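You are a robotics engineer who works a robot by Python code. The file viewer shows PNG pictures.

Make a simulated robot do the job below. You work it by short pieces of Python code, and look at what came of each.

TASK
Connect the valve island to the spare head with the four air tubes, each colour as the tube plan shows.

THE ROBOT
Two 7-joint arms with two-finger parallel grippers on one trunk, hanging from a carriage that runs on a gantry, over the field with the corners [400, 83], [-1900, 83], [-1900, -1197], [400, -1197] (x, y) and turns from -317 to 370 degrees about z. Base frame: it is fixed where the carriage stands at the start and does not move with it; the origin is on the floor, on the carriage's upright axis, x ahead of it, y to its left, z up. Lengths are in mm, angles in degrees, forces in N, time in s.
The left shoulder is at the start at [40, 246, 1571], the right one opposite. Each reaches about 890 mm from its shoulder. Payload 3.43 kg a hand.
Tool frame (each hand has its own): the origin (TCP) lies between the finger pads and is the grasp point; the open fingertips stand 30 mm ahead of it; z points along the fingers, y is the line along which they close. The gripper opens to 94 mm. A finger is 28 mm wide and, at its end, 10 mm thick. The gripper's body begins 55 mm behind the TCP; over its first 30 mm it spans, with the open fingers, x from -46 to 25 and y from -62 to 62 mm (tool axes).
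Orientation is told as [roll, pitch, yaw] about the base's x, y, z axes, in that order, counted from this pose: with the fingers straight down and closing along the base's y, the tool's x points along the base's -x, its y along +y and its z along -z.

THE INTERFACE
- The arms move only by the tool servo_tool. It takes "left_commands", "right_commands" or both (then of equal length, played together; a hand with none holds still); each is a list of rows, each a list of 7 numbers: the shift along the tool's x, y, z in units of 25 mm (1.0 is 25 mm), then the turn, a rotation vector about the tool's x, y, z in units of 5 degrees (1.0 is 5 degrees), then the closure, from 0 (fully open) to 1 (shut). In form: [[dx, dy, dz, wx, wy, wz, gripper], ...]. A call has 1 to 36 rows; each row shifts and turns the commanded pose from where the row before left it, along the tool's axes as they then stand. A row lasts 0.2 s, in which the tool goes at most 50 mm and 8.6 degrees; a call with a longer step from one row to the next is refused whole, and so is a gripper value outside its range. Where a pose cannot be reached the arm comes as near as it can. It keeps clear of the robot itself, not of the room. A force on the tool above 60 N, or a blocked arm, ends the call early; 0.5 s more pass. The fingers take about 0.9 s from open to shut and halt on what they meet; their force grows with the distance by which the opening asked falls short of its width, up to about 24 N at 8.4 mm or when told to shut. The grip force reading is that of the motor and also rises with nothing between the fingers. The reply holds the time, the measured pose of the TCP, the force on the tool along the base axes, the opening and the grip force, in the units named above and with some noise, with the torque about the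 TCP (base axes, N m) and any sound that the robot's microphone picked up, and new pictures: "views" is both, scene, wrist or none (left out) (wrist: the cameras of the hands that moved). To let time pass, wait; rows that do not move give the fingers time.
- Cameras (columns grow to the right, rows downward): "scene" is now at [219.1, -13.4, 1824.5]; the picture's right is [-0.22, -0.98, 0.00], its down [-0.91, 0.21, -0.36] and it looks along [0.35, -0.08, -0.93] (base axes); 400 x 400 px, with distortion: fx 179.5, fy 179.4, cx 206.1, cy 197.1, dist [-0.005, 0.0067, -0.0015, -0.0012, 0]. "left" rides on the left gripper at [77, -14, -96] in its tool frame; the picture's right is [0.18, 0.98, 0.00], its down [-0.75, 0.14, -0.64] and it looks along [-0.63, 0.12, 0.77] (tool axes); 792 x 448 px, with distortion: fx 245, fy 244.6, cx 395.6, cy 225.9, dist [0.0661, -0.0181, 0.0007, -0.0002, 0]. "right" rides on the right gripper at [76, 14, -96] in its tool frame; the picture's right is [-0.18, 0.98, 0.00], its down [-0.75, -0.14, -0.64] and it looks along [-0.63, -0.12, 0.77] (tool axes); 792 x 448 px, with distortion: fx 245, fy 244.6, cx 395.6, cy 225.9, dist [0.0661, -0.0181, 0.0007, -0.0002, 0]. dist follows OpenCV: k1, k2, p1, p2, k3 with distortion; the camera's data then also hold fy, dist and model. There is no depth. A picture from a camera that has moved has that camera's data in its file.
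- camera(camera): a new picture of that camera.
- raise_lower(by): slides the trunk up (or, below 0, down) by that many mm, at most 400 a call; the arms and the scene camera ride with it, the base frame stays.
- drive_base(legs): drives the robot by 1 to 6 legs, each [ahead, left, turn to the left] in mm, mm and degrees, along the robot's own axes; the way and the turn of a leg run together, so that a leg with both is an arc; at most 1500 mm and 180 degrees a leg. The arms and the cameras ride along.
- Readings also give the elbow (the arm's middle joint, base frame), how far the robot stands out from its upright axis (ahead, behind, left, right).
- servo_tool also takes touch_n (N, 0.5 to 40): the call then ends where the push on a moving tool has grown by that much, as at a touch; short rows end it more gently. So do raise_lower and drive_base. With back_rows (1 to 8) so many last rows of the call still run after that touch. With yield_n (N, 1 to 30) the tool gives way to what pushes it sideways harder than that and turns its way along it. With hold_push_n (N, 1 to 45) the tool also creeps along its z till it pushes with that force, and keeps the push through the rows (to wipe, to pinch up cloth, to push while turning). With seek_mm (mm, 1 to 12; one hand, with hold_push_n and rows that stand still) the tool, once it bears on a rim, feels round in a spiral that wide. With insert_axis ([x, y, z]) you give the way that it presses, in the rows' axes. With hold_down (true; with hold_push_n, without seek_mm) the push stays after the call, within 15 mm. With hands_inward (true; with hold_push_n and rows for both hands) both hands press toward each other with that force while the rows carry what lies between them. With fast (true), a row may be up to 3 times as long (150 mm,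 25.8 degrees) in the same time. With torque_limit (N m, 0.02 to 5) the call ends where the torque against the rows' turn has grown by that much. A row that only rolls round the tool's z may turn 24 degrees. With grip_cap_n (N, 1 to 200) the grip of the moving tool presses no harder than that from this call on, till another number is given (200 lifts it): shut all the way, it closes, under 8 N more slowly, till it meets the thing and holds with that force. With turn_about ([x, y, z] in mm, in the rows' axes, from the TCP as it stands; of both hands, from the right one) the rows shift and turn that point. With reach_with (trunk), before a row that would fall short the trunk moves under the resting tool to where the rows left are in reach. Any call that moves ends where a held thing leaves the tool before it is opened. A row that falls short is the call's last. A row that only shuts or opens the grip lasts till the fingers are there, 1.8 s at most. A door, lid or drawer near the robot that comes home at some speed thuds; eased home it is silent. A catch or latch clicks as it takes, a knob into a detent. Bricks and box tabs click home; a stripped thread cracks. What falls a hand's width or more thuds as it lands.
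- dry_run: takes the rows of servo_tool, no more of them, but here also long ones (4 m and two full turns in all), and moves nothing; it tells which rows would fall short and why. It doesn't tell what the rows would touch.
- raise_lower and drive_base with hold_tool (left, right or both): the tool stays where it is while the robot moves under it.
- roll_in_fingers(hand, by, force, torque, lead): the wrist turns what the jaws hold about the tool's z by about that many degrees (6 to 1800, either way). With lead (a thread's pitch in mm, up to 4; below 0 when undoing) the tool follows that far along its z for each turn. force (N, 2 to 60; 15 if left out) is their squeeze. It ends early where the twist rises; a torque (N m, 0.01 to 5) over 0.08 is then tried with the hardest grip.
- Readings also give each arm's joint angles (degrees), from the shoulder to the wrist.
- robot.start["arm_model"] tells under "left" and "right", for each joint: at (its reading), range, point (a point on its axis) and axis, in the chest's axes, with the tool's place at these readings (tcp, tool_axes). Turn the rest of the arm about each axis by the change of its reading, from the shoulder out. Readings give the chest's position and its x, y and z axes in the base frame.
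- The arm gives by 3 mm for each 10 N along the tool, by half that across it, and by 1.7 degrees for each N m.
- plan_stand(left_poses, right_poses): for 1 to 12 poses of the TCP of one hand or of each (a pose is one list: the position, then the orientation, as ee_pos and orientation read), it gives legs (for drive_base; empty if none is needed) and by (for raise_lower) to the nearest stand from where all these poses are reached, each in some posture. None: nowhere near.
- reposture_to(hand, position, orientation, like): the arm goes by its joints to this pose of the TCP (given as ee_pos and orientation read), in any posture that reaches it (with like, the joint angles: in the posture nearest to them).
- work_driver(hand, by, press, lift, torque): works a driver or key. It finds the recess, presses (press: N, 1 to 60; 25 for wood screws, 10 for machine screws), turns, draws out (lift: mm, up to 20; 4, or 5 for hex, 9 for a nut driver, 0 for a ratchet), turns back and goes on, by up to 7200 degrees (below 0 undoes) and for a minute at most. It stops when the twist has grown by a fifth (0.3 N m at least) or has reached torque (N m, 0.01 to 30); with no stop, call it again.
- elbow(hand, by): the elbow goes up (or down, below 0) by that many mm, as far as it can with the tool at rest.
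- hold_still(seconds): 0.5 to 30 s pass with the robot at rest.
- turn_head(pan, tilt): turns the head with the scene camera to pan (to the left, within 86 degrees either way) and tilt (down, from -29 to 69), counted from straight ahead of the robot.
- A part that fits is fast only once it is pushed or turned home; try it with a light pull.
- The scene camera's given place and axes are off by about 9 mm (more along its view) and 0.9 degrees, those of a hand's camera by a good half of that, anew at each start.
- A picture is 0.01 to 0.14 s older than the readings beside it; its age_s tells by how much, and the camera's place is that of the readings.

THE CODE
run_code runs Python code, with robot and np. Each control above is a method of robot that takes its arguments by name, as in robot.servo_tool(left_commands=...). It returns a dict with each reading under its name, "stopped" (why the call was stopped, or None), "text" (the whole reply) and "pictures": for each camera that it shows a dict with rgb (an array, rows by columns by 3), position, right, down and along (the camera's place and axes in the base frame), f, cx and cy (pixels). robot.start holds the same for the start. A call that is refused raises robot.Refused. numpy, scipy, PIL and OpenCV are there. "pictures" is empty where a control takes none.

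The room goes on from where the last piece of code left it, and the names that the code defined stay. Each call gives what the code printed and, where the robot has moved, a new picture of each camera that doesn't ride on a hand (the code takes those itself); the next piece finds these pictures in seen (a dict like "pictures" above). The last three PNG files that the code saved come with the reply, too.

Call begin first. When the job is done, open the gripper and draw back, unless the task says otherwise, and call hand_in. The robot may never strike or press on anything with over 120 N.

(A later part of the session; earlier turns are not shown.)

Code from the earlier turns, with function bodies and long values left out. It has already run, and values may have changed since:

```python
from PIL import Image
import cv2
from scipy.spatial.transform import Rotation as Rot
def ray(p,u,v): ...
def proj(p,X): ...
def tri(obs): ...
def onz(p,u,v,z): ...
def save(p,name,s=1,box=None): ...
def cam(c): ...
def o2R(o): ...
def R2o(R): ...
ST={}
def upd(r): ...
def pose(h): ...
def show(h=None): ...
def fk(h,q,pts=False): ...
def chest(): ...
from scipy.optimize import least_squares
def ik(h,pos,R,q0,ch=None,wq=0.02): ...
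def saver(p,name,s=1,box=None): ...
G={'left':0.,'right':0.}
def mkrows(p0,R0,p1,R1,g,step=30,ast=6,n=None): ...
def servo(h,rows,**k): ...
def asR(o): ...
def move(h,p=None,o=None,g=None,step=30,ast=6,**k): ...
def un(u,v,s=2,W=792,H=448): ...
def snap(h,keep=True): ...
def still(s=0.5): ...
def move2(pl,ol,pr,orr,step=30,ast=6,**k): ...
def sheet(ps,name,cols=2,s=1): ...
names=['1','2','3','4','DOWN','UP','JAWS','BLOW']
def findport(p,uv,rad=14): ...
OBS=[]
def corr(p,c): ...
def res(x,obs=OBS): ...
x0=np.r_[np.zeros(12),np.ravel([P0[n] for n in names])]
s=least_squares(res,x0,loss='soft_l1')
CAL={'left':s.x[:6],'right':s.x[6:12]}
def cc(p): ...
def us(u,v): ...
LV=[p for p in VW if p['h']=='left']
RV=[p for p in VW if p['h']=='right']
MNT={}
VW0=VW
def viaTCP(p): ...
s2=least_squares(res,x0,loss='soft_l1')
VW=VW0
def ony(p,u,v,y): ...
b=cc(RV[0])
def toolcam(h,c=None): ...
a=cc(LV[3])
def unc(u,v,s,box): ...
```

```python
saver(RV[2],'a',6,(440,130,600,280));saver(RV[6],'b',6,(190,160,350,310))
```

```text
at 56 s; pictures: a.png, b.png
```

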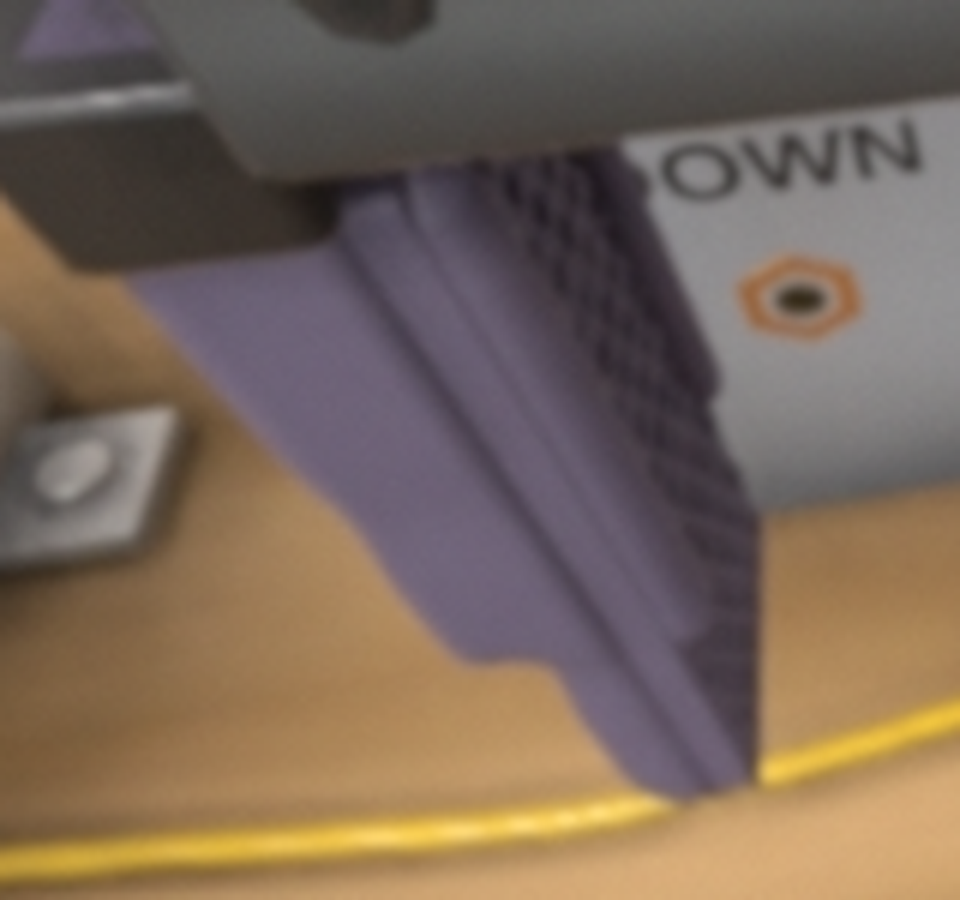

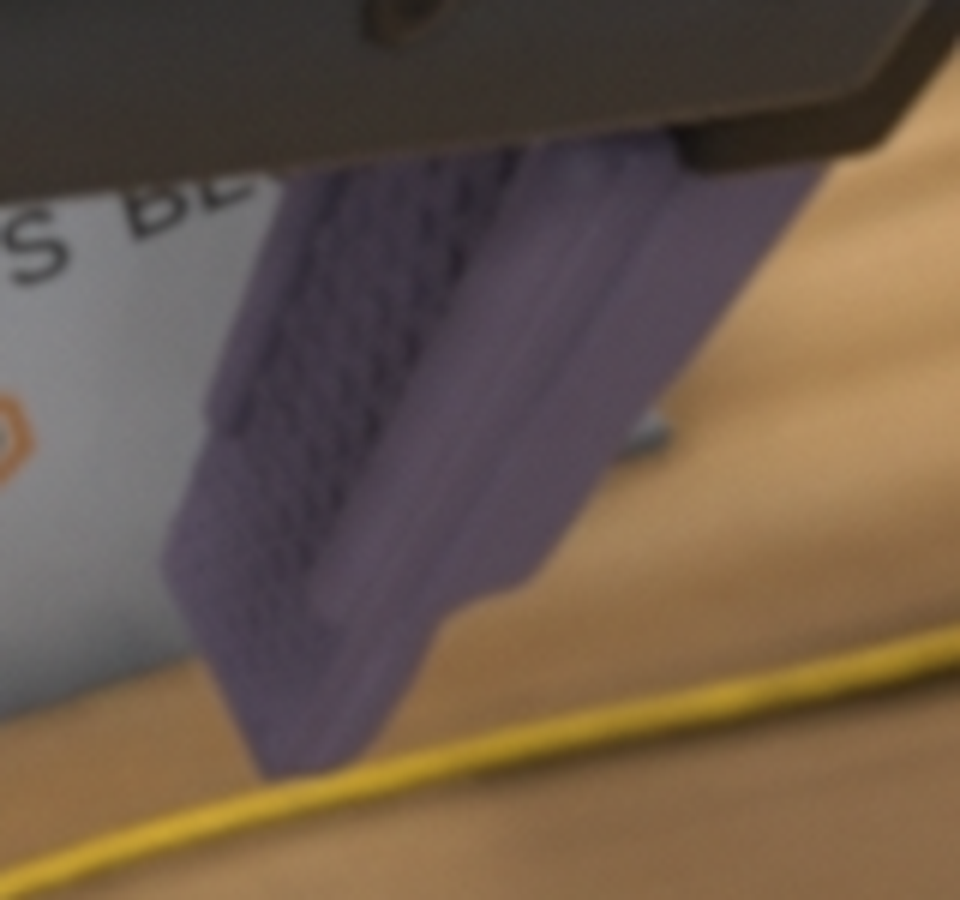

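```python
FO=[('left',(1,1),unc(678,787,6,(440,160,600,310))),('left',(-1,1),unc(783,563,6,(440,160,600,310))),
    ('left',(1,-1),unc(207,795,6,(190,130,350,280))),('left',(-1,-1),unc(201,508,6,(190,130,350,280))),
    ('right',(1,1),unc(760,785,6,(440,130,600,280))),('right',(-1,1),unc(762,508,6,(440,130,600,280))),
    ('right',(1,-1),unc(263,782,6,(190,160,350,310))),('right',(-1,-1),unc(158,562,6,(190,160,350,310)))]
def res2(x):
    C={'left':x[:6],'right':x[6:12]};w,zt,hy=x[36:39]
    f=[proj(toolcam(h,C[h]),[sx*w,sy*hy,zt])[0]-uv for h,(sx,sy),uv in FO]
    return np.r_[res(x[:36]),np.ravel(f),(w-14)*0.5,(zt-30)*1,(hy-47.05)*1]
s3=least_squares(res2,np.r_[s.x,14,30,47],loss='soft_l1')
print(s3.x[:6],s3.x[6:12]);print(s3.x[12:36].reshape(8,3),s3.x[36:]);print(s3.fun[:2*len(OBS)].reshape(-1,2).std(0),s3.fun[-19:])
for h,c in (('left',s3.x[:6]),('right',s3.x[6:12])): print(toolcam(h,c)['position'])
```

```text
[-1.97  1.87  1.88 -0.21  0.05 -0.43] [ 2.77  2.1  -0.14 -0.19  0.04  0.17]
[[166.73 133.2  909.03]
 [215.5  132.41 909.44]
 [263.47 131.79 909.73]
 [311.47 132.07 909.4 ]
 [467.11 133.62 908.99]
 [515.62 134.   908.79]
 [564.16 134.67 908.59]
 [613.34 135.15 908.76]] [14.08 29.56 47.68]
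[0.59 0.56] [ 0.23  0.03 -1.3   1.04  0.04 -0.14  0.15 -2.62  0.1   0.61 -0.45 -1.4
 -0.66 -0.25  0.28  0.73  0.04 -0.44  0.63]
[ 73.01 -15.92 -95.41]
[ 74.72  17.08 -97.72]
at 56 s; pictures: none, as the robot has not moved
```

```python
CAL={'left':s3.x[:6],'right':s3.x[6:12]};PORT=dict(zip(names,s3.x[12:36].reshape(8,3)))
ZT=860.
def gw(w): return 1-w/94.
def tipgoal(P,o): 
    R=asR(o);return np.array(P,float)-30*R[:,2]
def tip(h): p,R=pose(h);return p+30*R[:,2]
def goto(h,p,o,tol=0.8,it=3,**k):
    r=move(h,p,o,**k)
    for i in range(it):
        if r['stopped']: break
        q,R=pose(h)
        if np.linalg.norm(q-p)<tol and np.degrees(Rot.from_matrix(R.T@asR(o)).magnitude())<0.5: break
        r=move(h,p,o)
    return r
move('left',[120,40,1000],[0,-25,0],g=gw(32))
o=[0,-25,0]
goto('left',tipgoal([133,100,915],o),o);show('left')
still();a=snap('left',False);saver(a,'l',2)
def mark(p,name,pts,s=2,box=None,cols=None):
    box=box or (0,0,792,448)
    im=np.array(Image.fromarray(p['rgb']).crop(box).resize((int((box[2]-box[0])*s),int((box[3]-box[1])*s)),Image.LANCZOS).rotate(180)).copy()
    if len(pts):
      for i,(u,v) in enumerate(proj(cc(p),pts)):
        x=int(round((box[2]-u-.5)*s-.5));y=int(round((box[3]-v-.5)*s-.5))
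        cv2.drawMarker(im,(x,y),(cols[i] if cols else (0,255,0)),cv2.MARKER_CROSS,12,1)
    if name: Image.fromarray(im).save(name+'.png')
    return im
mark(a,'l',[[109,100,867],[147,99,867]]);
```

```text
left pos [120.0, 100.2, 941.7] ori [-0.4, -24.7, -0.1] F [-0.1, 0.0, -0.6] w 32.1 gf 0.1 
   q [55.1, 28.6, -72.4, 44.9, -64.2, 4.5, 7.1] elb [-31.5, -156.1, 1302.9]
stopped: None t 64.8
at 65 s; pictures: scene, l.png
```

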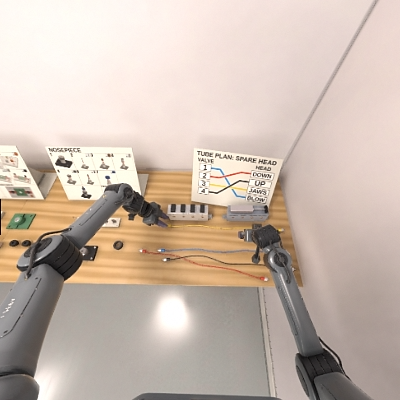

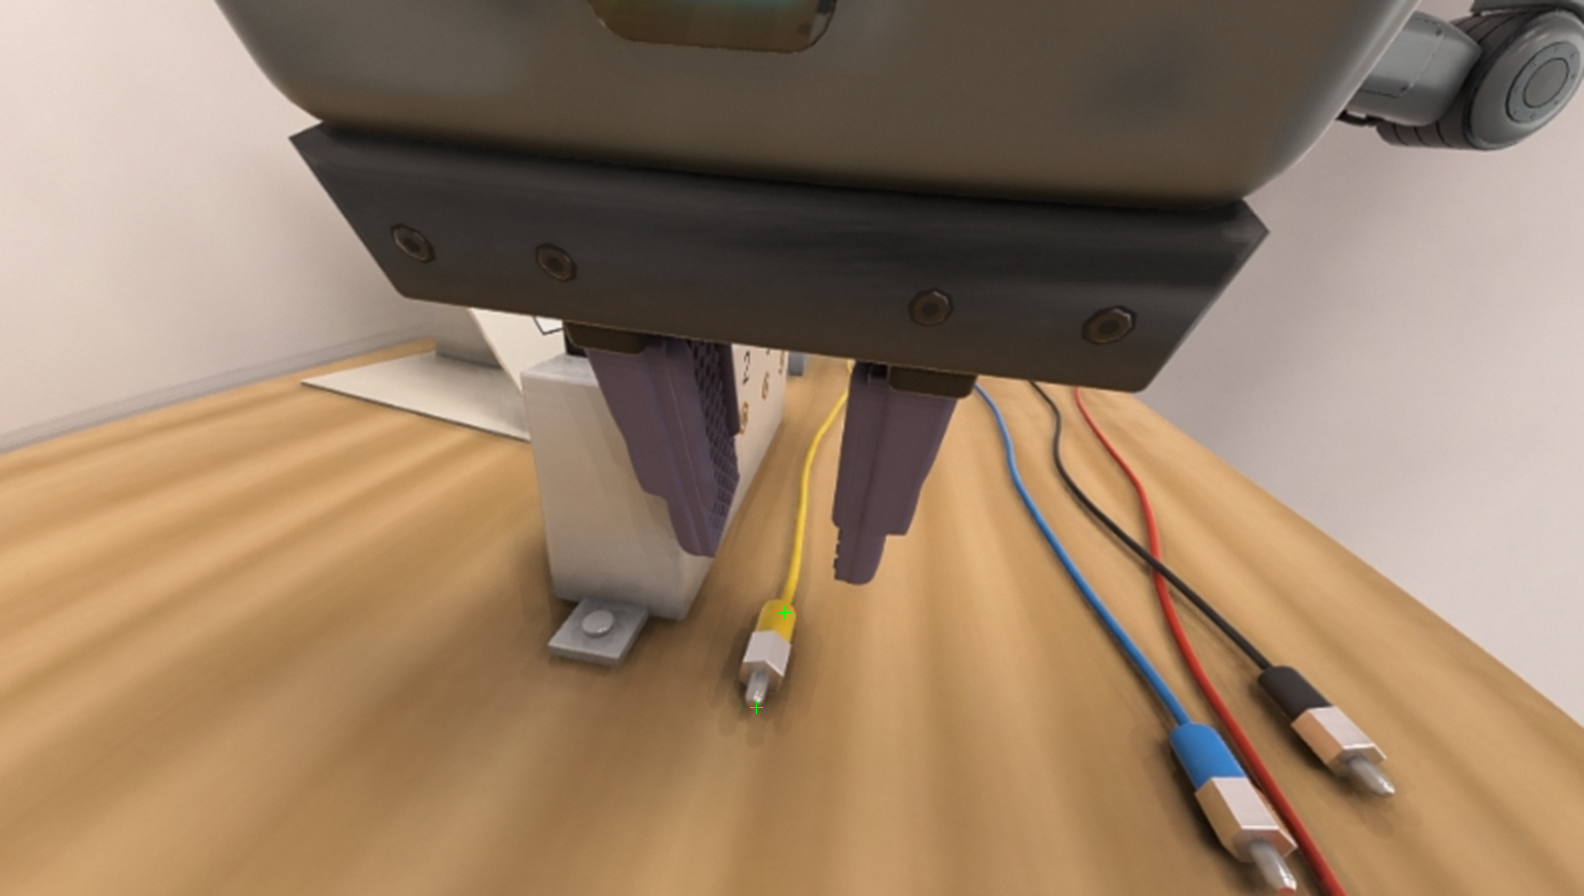

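```python
r=move('left',tipgoal([135,100,875],o),o,step=8,touch_n=4);print(tip('left'),r['stopped'])
if not r['stopped']:
    r=move('left',tipgoal([135,100,860],o),o,step=1.2,touch_n=2.5);print(tip('left'),r['stopped'])
show('left')
def lowest(h):
    p,R=pose(h);w=ST[h+'_gripper_width']/2+5
    return min((p+R@[sx*14,sy*w,30])[2] for sx in(-1,1) for sy in(-1,1))
print('lowest',lowest('left'))
a=snap('left',False);saver(a,'l',2)
```

```text
[135.93  97.8  874.79] None
STOPPED stopped in row 10 (left hand): the force on the tool changed by as much as was asked; the commanded pose now lies on the row's line, as far along as the tool got
[133.62 100.07 866.48] stopped in row 10 (left hand): the force on the tool changed by as much as was asked; the commanded pose now lies on the row's line, as far along as the tool got
left pos [120.8, 100.0, 893.6] ori [0.1, -25.3, 0.1] F [-0.1, -0.1, -0.2] w 32.1 gf 0.1 
   q [55.0, 19.2, -78.2, 25.6, -59.5, 12.7, -0.2] elb [23.1, -144.8, 1286.5]
stopped: stopped in row 10 (left hand): the force on the tool changed by as much as was asked; the commanded pose now lies on the row's line, as far along as the tool got t 70.5
lowest 860.4613394972938
at 70 s; pictures: scene, l.png
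```

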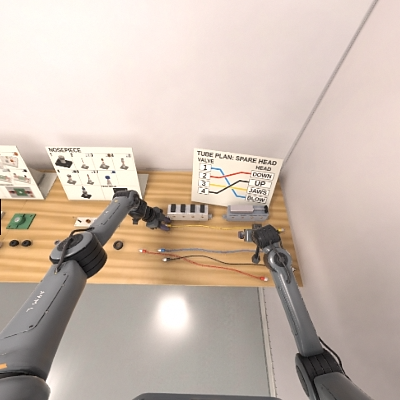

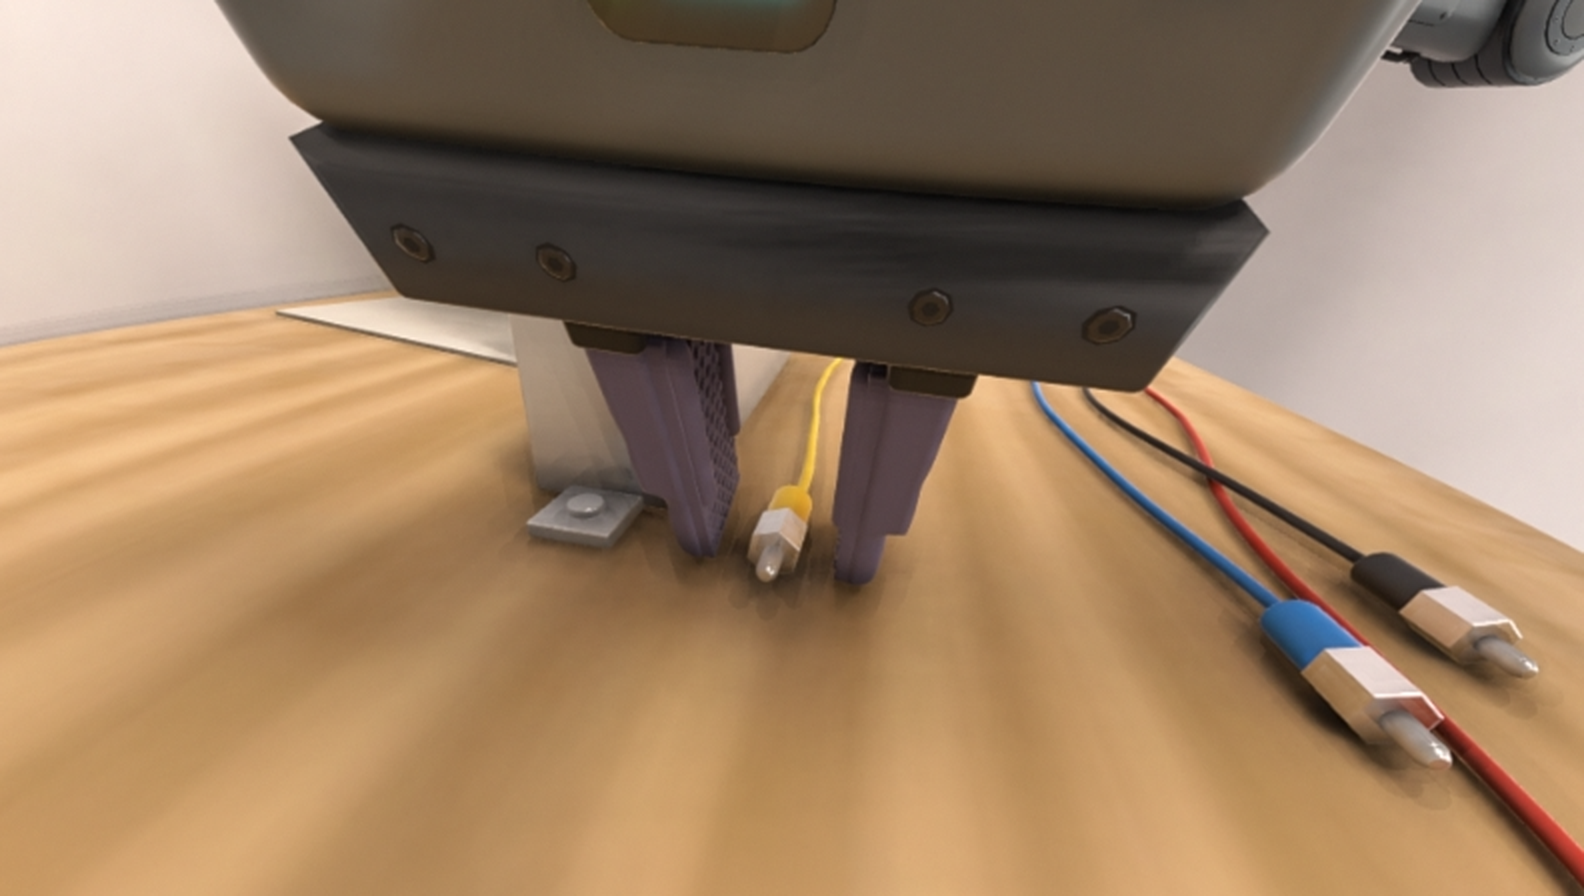

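```python
def rel(h,d,rv=(0,0,0),g=None,step=30,ast=6,n=None,**k):
    p,R=pose(h)
    if g is not None: G[h]=g
    R1=Rot.from_rotvec(np.radians(rv)).as_matrix()@R
    return servo(h,mkrows(p,R,p+np.array(d,float),R1,G[h],step,ast,n),**k)
def grip(h,g,n=1,**k):
    G[h]=g;return servo(h,[[0,0,0,0,0,0,float(g)]]*n,**k)
rel('left',[0,0,0.7])
grip('left',1,2);show('left')
rel('left',[0,0,12],step=6)
a=snap('left',False);saver(a,'a',2)
rel('left',[-35,-55,0],step=8);show('left')
a=snap('left',False);saver(a,'l',2)
b=snap('right',False);saver(b,'r',2)
```

```text
left pos [121.9, 99.5, 893.6] ori [0.1, -25.3, 0.1] F [0.1, -0.9, 0.1] w 13.6 gf 24.0 
   q [54.9, 19.5, -77.8, 26.4, -59.5, 12.2, 0.0] elb [20.1, -147.2, 1289.7]
stopped: None t 71.8
left pos [86.6, 46.1, 904.8] ori [0.2, -25.4, 0.1] F [-1.2, -0.3, -0.3] w 13.6 gf 24.4 
   q [46.2, 37.1, -69.3, 55.7, -59.6, 2.9, 6.5] elb [-75.9, -203.6, 1280.8]
stopped: None t 75.0
at 75 s; pictures: scene, a.png, l.png, r.png
```

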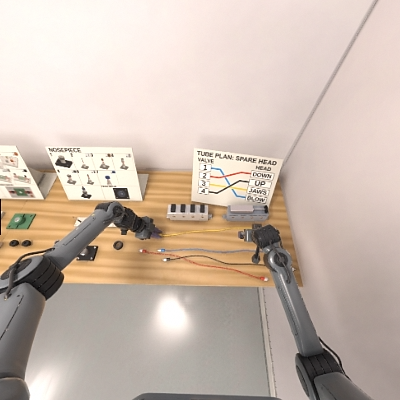

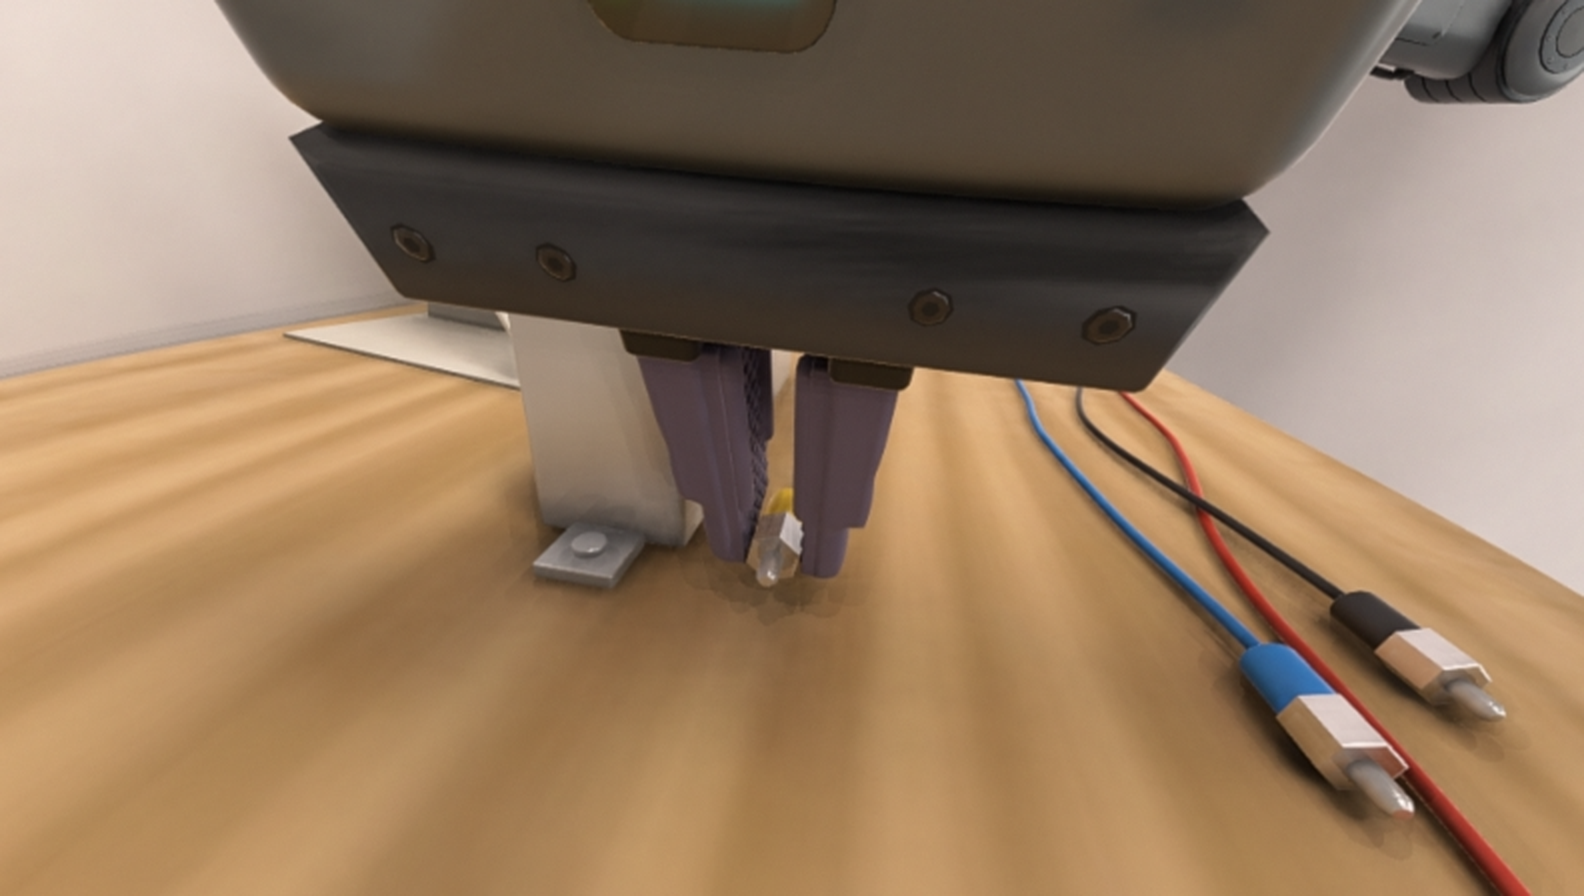

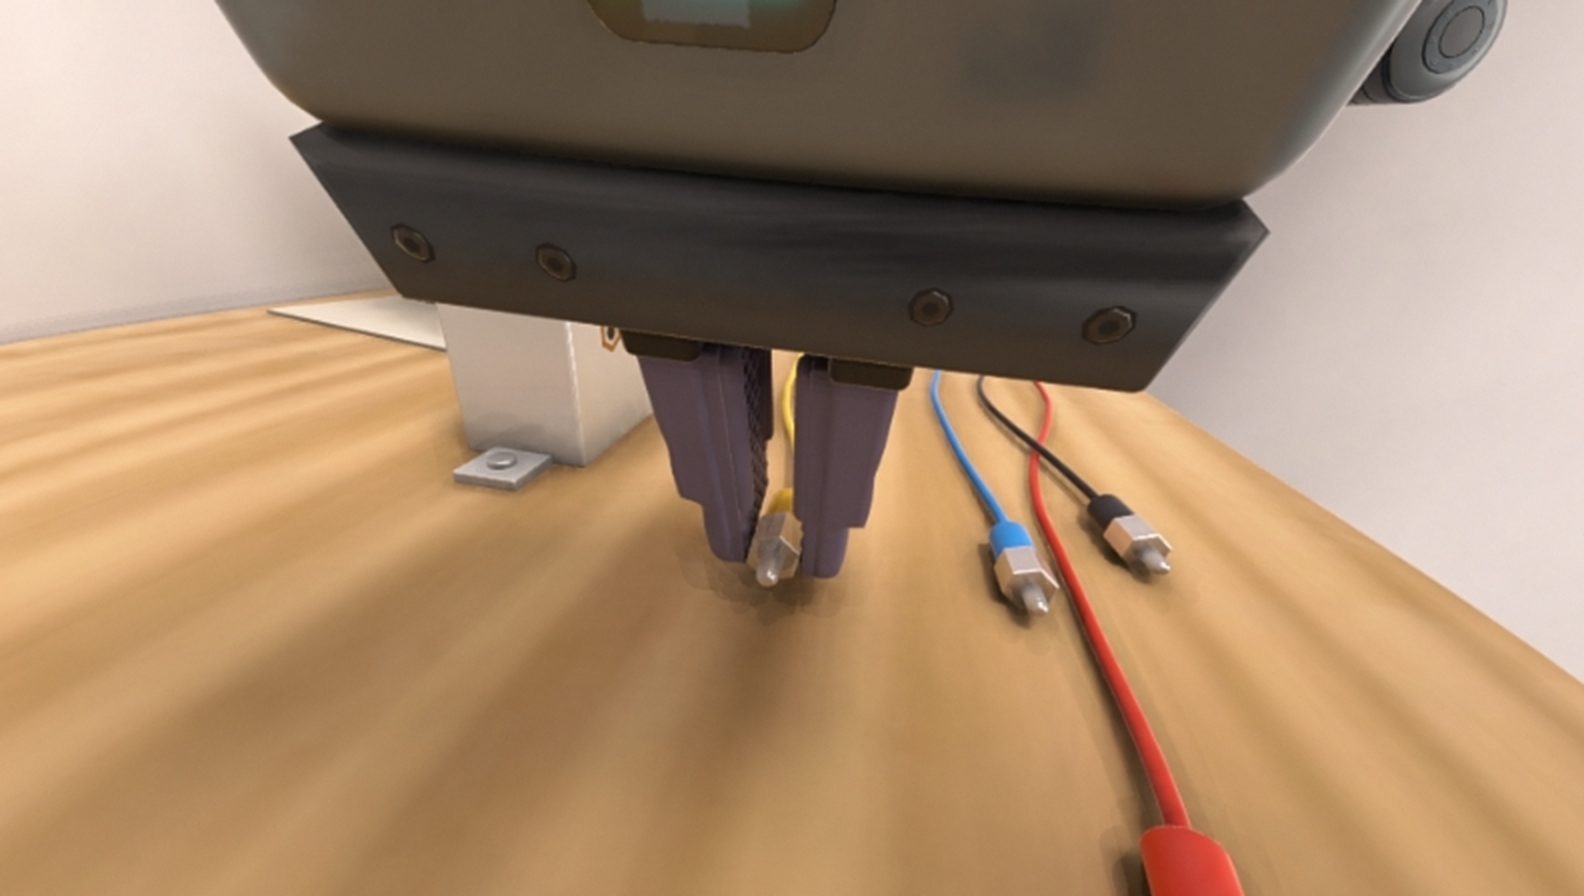

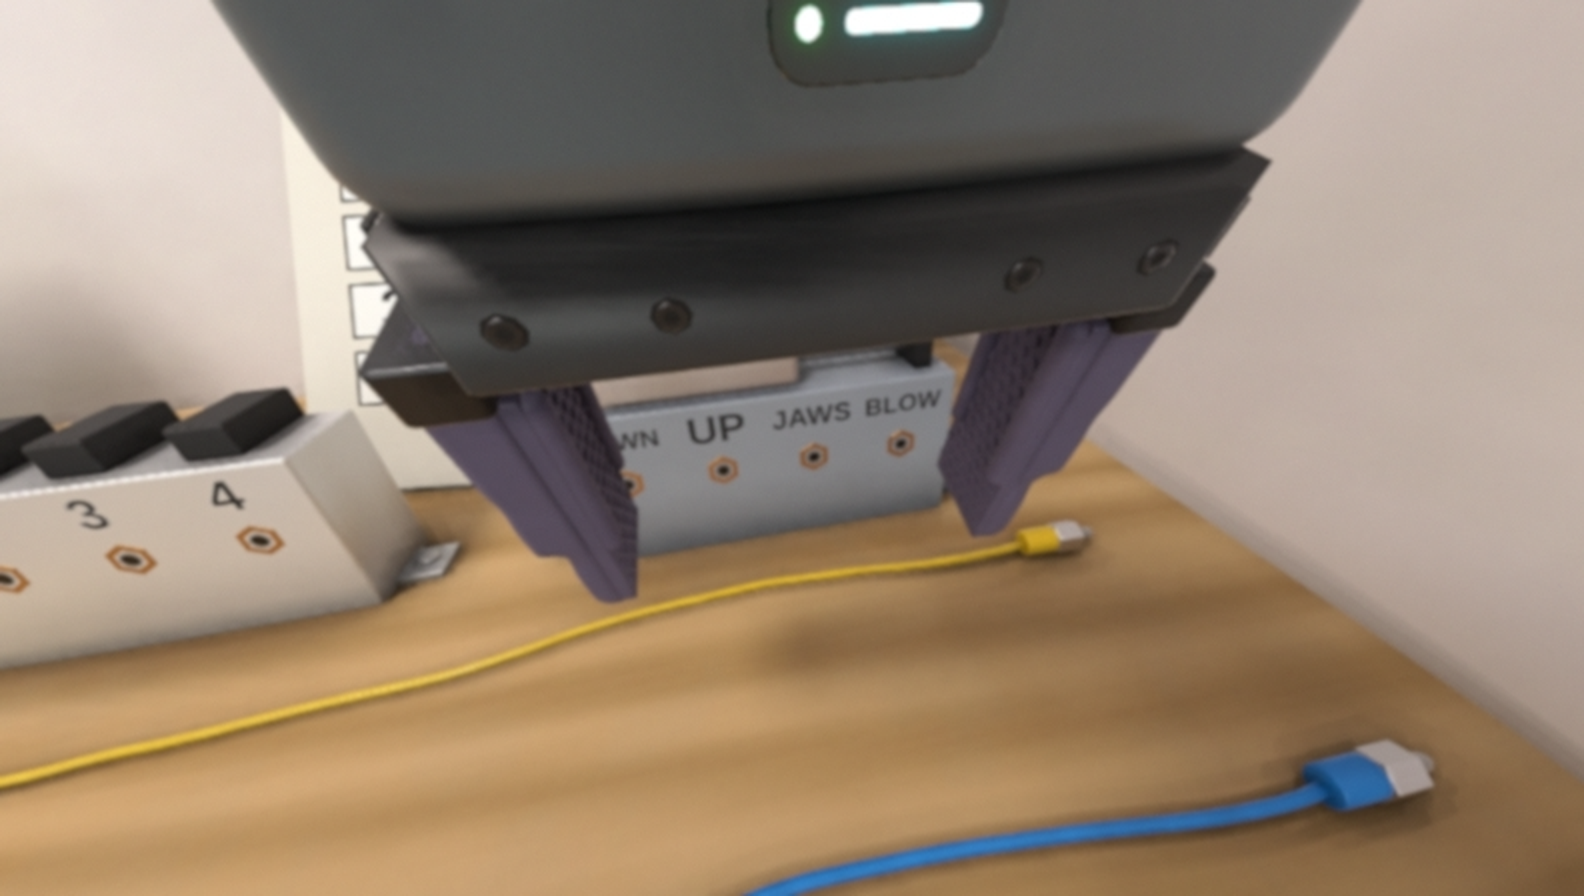

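```python
rel('left',[0,0,-8],step=4)
r=rel('left',[0,0,-6],step=1,touch_n=2);print(tip('left'),lowest('left'))
rel('left',[0,0,0.5])
grip('left',gw(34),2)
rel('left',[0,0,45],step=10)
a=snap('left',False);saver(a,'a',2)
move('left',[120,30,980],[0,-10,90])
show('left')
o=[0,-10,180]
print(robot.dry_run(left_commands=mkrows(*pose('left'),tipgoal([105,45,910],o),asR(o),0.6))['text'])
```

```text
STOPPED stopped in row 6 (left hand): the force on the tool changed by as much as was asked; the commanded pose now lies on the row's line, as far along as the tool got
[ 99.02  45.17 866.78] 860.7759352657948
left pos [121.0, 28.2, 980.6] ori [-0.1, -9.9, 89.9] F [0.3, -0.1, -0.1] w 33.8 gf 0.2 
   q [37.4, 36.8, -52.0, 87.0, -76.0, -44.5, 117.7] elb [-79.8, -228.6, 1257.0]
stopped: None t 84.1
left hand would fall short: row 12 (row 12: joint 5, 7 at its end (1 is at the shoulder); short by 1.0 mm and 3.0 degrees; another posture of the arm reaches the last pose; with reach_with the robot looks for a place from which the rows are in reach)
at 84 s; pictures: scene, a.png
```

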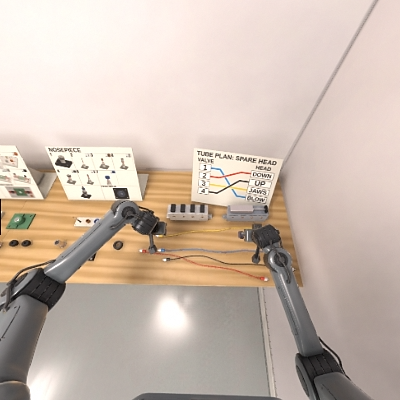

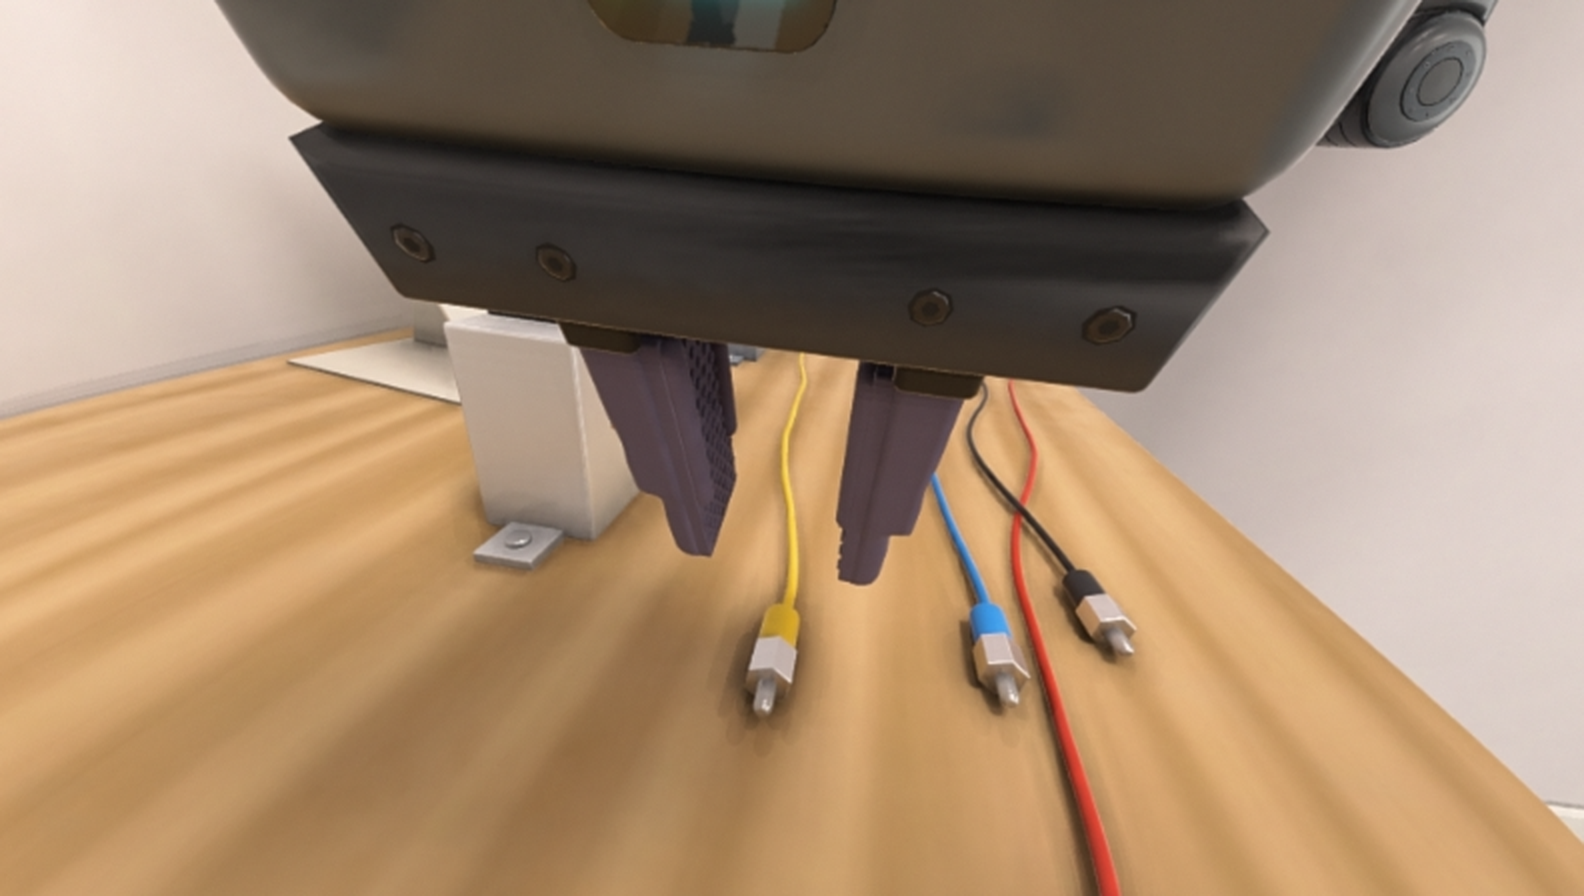

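```python
yp_front=a
tp=[120,30,1000];to=[0,-10,135]
q,e,P=ik('left',tp,o2R(to),np.array([20,5,0,80,0,-80,45.]));print(q,e,P[3])
r=upd(robot.reposture_to(hand='left',position=tp,orientation=to,like=list(map(float,q))));show('left')
o=[0,-10,180]
print(robot.dry_run(left_commands=mkrows(*pose('left'),tipgoal([105,45,865],o),asR(o),0.6))['text'])
move('left',tipgoal([102,45,905],o),o);show('left')
still();a=snap('left',False);saver(a,'l',2)
```

```text
[  7.47   7.34 -12.34  96.33   2.96 -96.67  54.15] 0.003921917783877372 [  67.98 -344.9  1141.62]
left pos [119.9, 29.4, 1000.4] ori [-0.2, -10.0, 135.1] F [0.1, 0.6, -0.4] w 33.8 gf 0.1 
   q [7.2, 7.3, -12.2, 96.4, 3.3, -96.3, 53.8] elb [70.0, -347.9, 1142.5]
stopped: None t 86.6
every row is in reach
left pos [108.4, 44.1, 935.7] ori [0.2, -10.2, 179.9] F [-0.7, 0.6, 0.4] w 33.8 gf 0.1 
   q [14.6, 6.6, -18.4, 77.0, 23.4, -92.3, 82.9] elb [78.7, -302.4, 1149.9]
stopped: None t 88.7
at 89 s; pictures: scene, l.png
```

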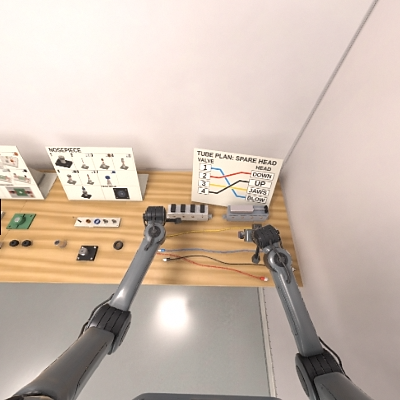

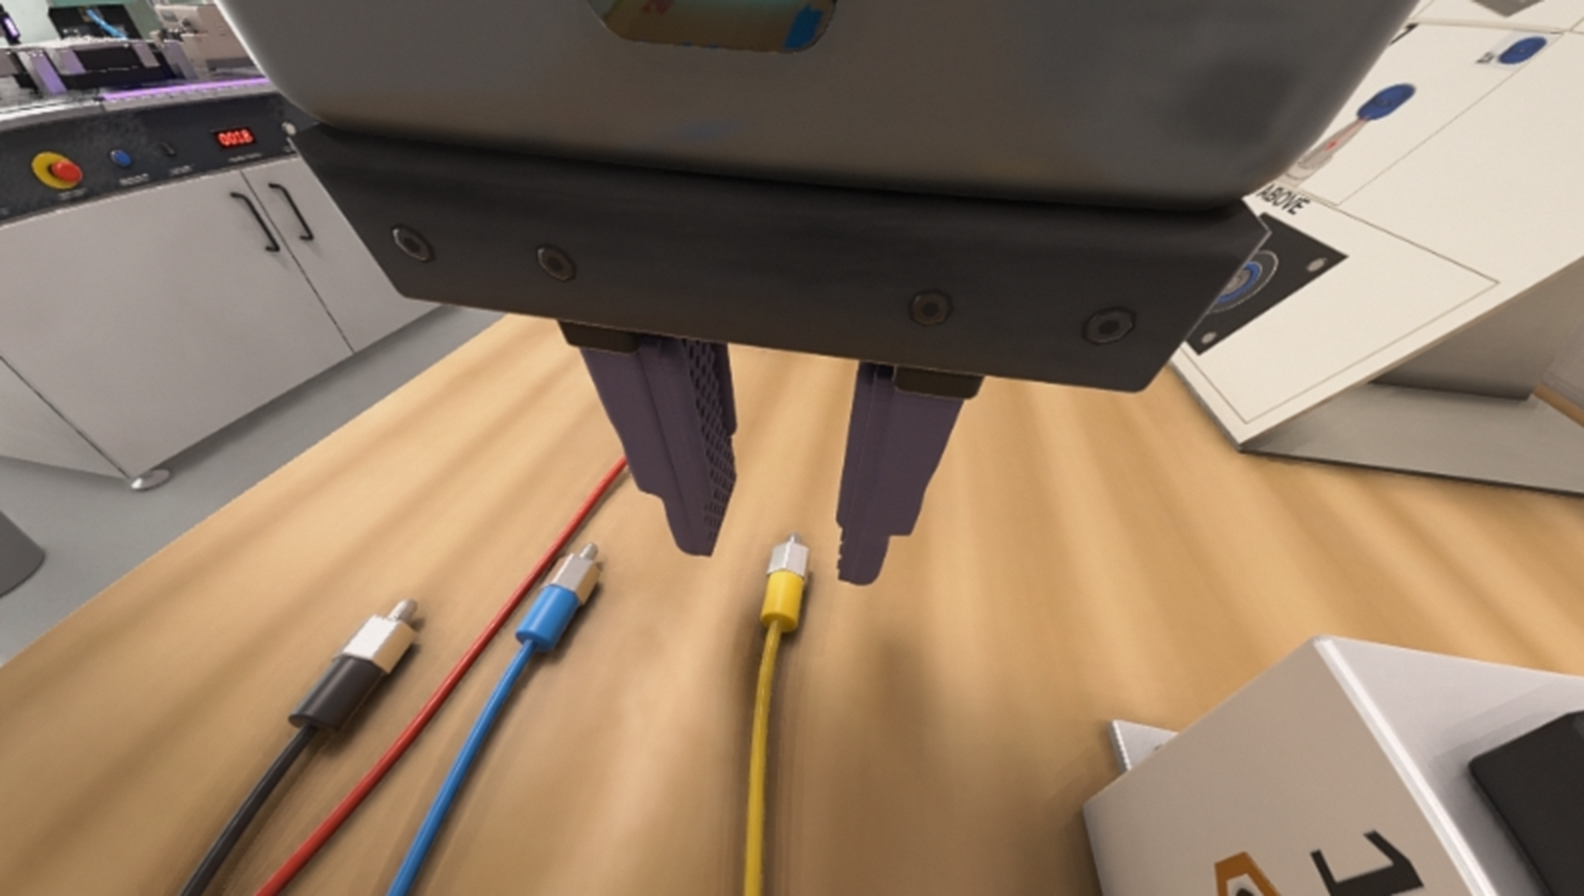

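```python
T,e=tri([(cc(yp_front),*un(762,710)),(cc(a),*un(794,538))]);print(T,e)
print(onz(cc(yp_front),*un(762,710),867),onz(cc(a),*un(794,538),867))
B=onz(cc(a),*un(778,622),867);print(B)
DIM=dict(sp=10,hx=23,bk=41)
def plugwire(T,d):
    d=np.array(d,float);d/=np.linalg.norm(d);u=np.cross(d,[0,0,1]);u/=np.linalg.norm(u);v=np.cross(u,d)
    def ring(s,r,n=24,ph=0): 
        t=np.linspace(0,2*np.pi,n+1)+ph;return T-s*d+r*(np.outer(np.cos(t),u)+np.outer(np.sin(t),v))
    return [ring(0.5,1.2),ring(4,3),ring(DIM['sp'],8.08,6),ring(DIM['hx'],8.08,6),ring(DIM['bk'],7)]
def over(p,lines,center,s=8,half=(50,45),raw=False):
    q=p if raw else cc(p)
    u,v=proj(q,center)[0];box=(int(u-half[0]),int(v-half[1]),int(u-half[0])+2*half[0],int(v-half[1])+2*half[1])
    im=mark(p,None,[],s,box)
    for L in lines:
        uv=proj(q,L);xy=np.stack([(box[2]-uv[:,0]-.5)*s-.5,(box[3]-uv[:,1]-.5)*s-.5],1)
        cv2.polylines(im,[np.round(xy).astype(np.int32)],False,(0,255,0),1,cv2.LINE_AA)
    return im,box
def side(ims,name): Image.fromarray(np.hstack(ims)).save(name+'.png')
d=T-B;d[2]=0;d/=np.linalg.norm(d);print(d)
side([over(p,plugwire(T,d),T-20*d)[0] for p in (yp_front,a)],'a')
```

```text
[ 75.62  45.66 865.69] [0.73, 0.73]
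[ 74.55  46.23 867.  ] [ 76.79  45.08 867.  ]
[112.01  46.19 867.  ]
[-1.   -0.01  0.  ]
at 89 s; pictures: a.png
```

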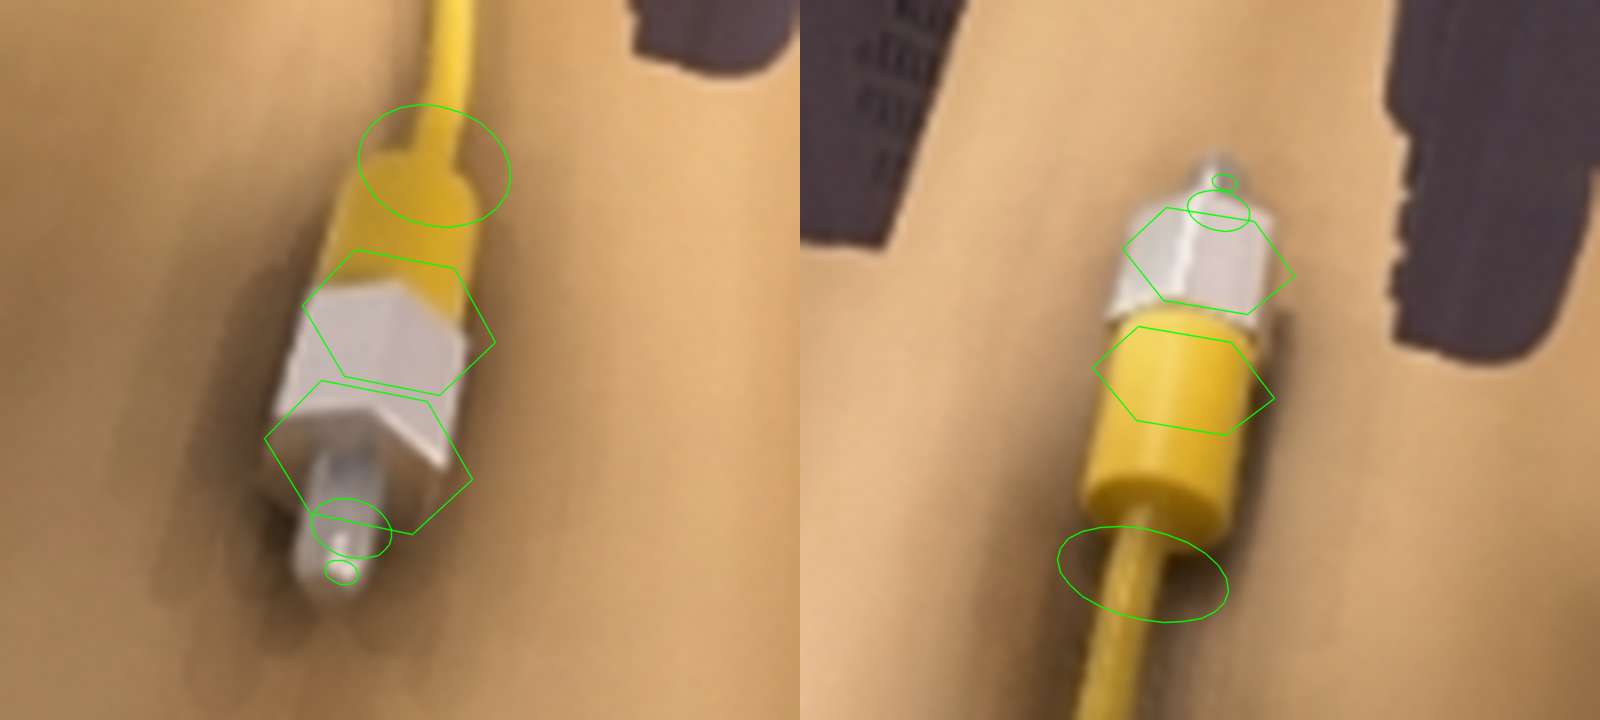

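```python
DIM=dict(sp=10,hx=22,bk=38)
def plugwire(T,d,ph=np.pi/6):
    d=np.array(d,float);d/=np.linalg.norm(d);u=np.cross(d,[0,0,1]);u/=np.linalg.norm(u);v=np.cross(u,d)
    def ring(s,r,n=24,ph=0): 
        t=np.linspace(0,2*np.pi,n+1)+ph;return T-s*d+r*(np.outer(np.cos(t),u)+np.outer(np.sin(t),v))
    return [ring(0.5,1.2),ring(4,2.8),ring(DIM['sp'],7.8,6,ph),ring(DIM['hx'],7.8,6,ph),ring(DIM['bk'],6)]
def descend(h,c,yaw,tilt=5):
    o=[0,-tilt,yaw];zc=ZT+14*np.sin(np.radians(tilt))
    r=move(h,tipgoal([c[0],c[1],zc+22],o),o,step=10)
    if r['stopped']: return r
    p=tip(h)
    r=rel(h,[c[0]-p[0],c[1]-p[1],zc+4-p[2]],step=4,touch_n=3)
    if not r['stopped']: r=rel(h,[0,0,-9],step=0.8,touch_n=2)
    print('tip',tip(h),'lowest',lowest(h),ST[h+'_wrist_force'])
    rel(h,[0,0,0.6])
    return r
descend('left',[101.5,45.8],180.5)
a=snap('left',False)
B=onz(cc(a),*un(778,560),867)
side([over(a,plugwire(np.array([74.5,45.5,867]),d),[95,45,867])[0]],'a')
```

```text
STOPPED stopped in row 8 (left hand): the force on the tool changed by as much as was asked; the commanded pose now lies on the row's line, as far along as the tool got
tip [100.24  47.82 860.8 ] lowest 859.6157776234804 [-0.5, 0.4, 0.3]
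at 94 s; pictures: scene, a.png
```

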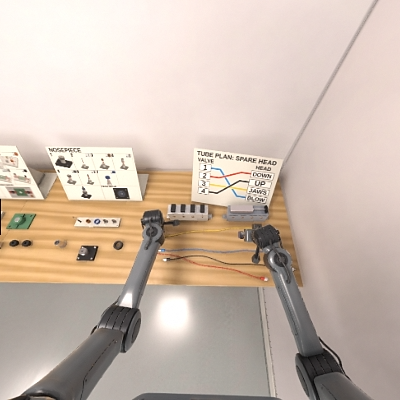

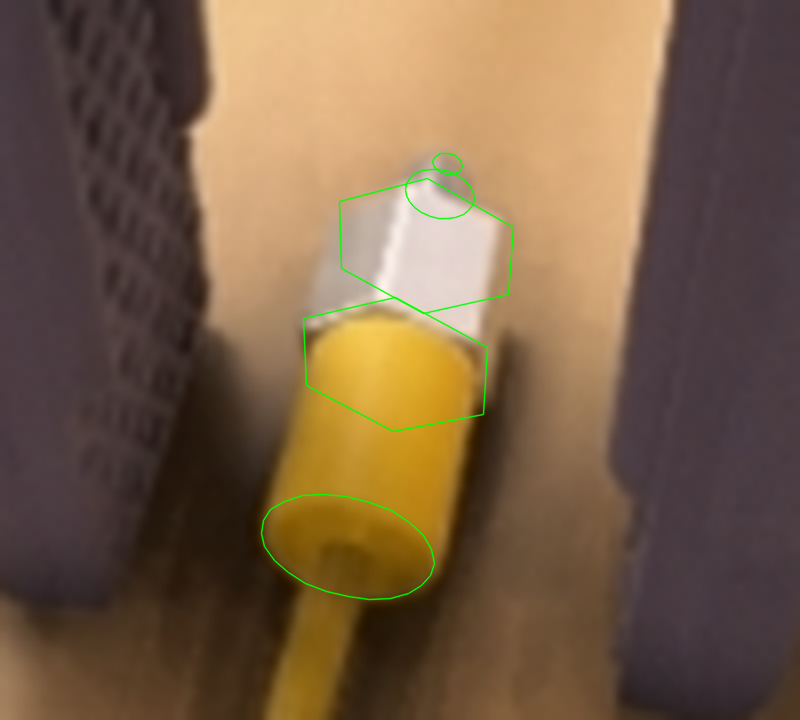

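```python
def tpose(p):
    t,Rm=MNT[p['h']];Rc=np.stack([p['right'],p['down'],p['along']],1);U,_,Vt=np.linalg.svd(Rc);R=U@Vt@Rm.T
    return p['position']-R@t,R
def intool(p,X): t,R=tpose(p);return (np.array(X)-t)@R
print('tip in tool',intool(a,[74.5,45.8,867]),'hexfront',intool(a,[84.5,45.8,867]))
grip('left',1,2);show('left')
rel('left',[0,0,30],step=6)
a=snap('left',False)
saver(a,'a',8,(350,130,460,250))
saver(a,'l',2)
```

```text
tip in tool [-28.23   1.54  26.54] hexfront [-18.26   1.65  25.7 ]
left pos [103.3, 47.5, 890.3] ori [0.1, -4.7, -179.3] F [0.1, -0.1, 0.7] w 13.8 gf 24.1 
   q [14.5, 0.7, -7.5, 68.9, 20.0, -83.6, 78.1] elb [105.7, -305.2, 1152.6]
stopped: None t 95.4
at 97 s; pictures: scene, a.png, l.png
```

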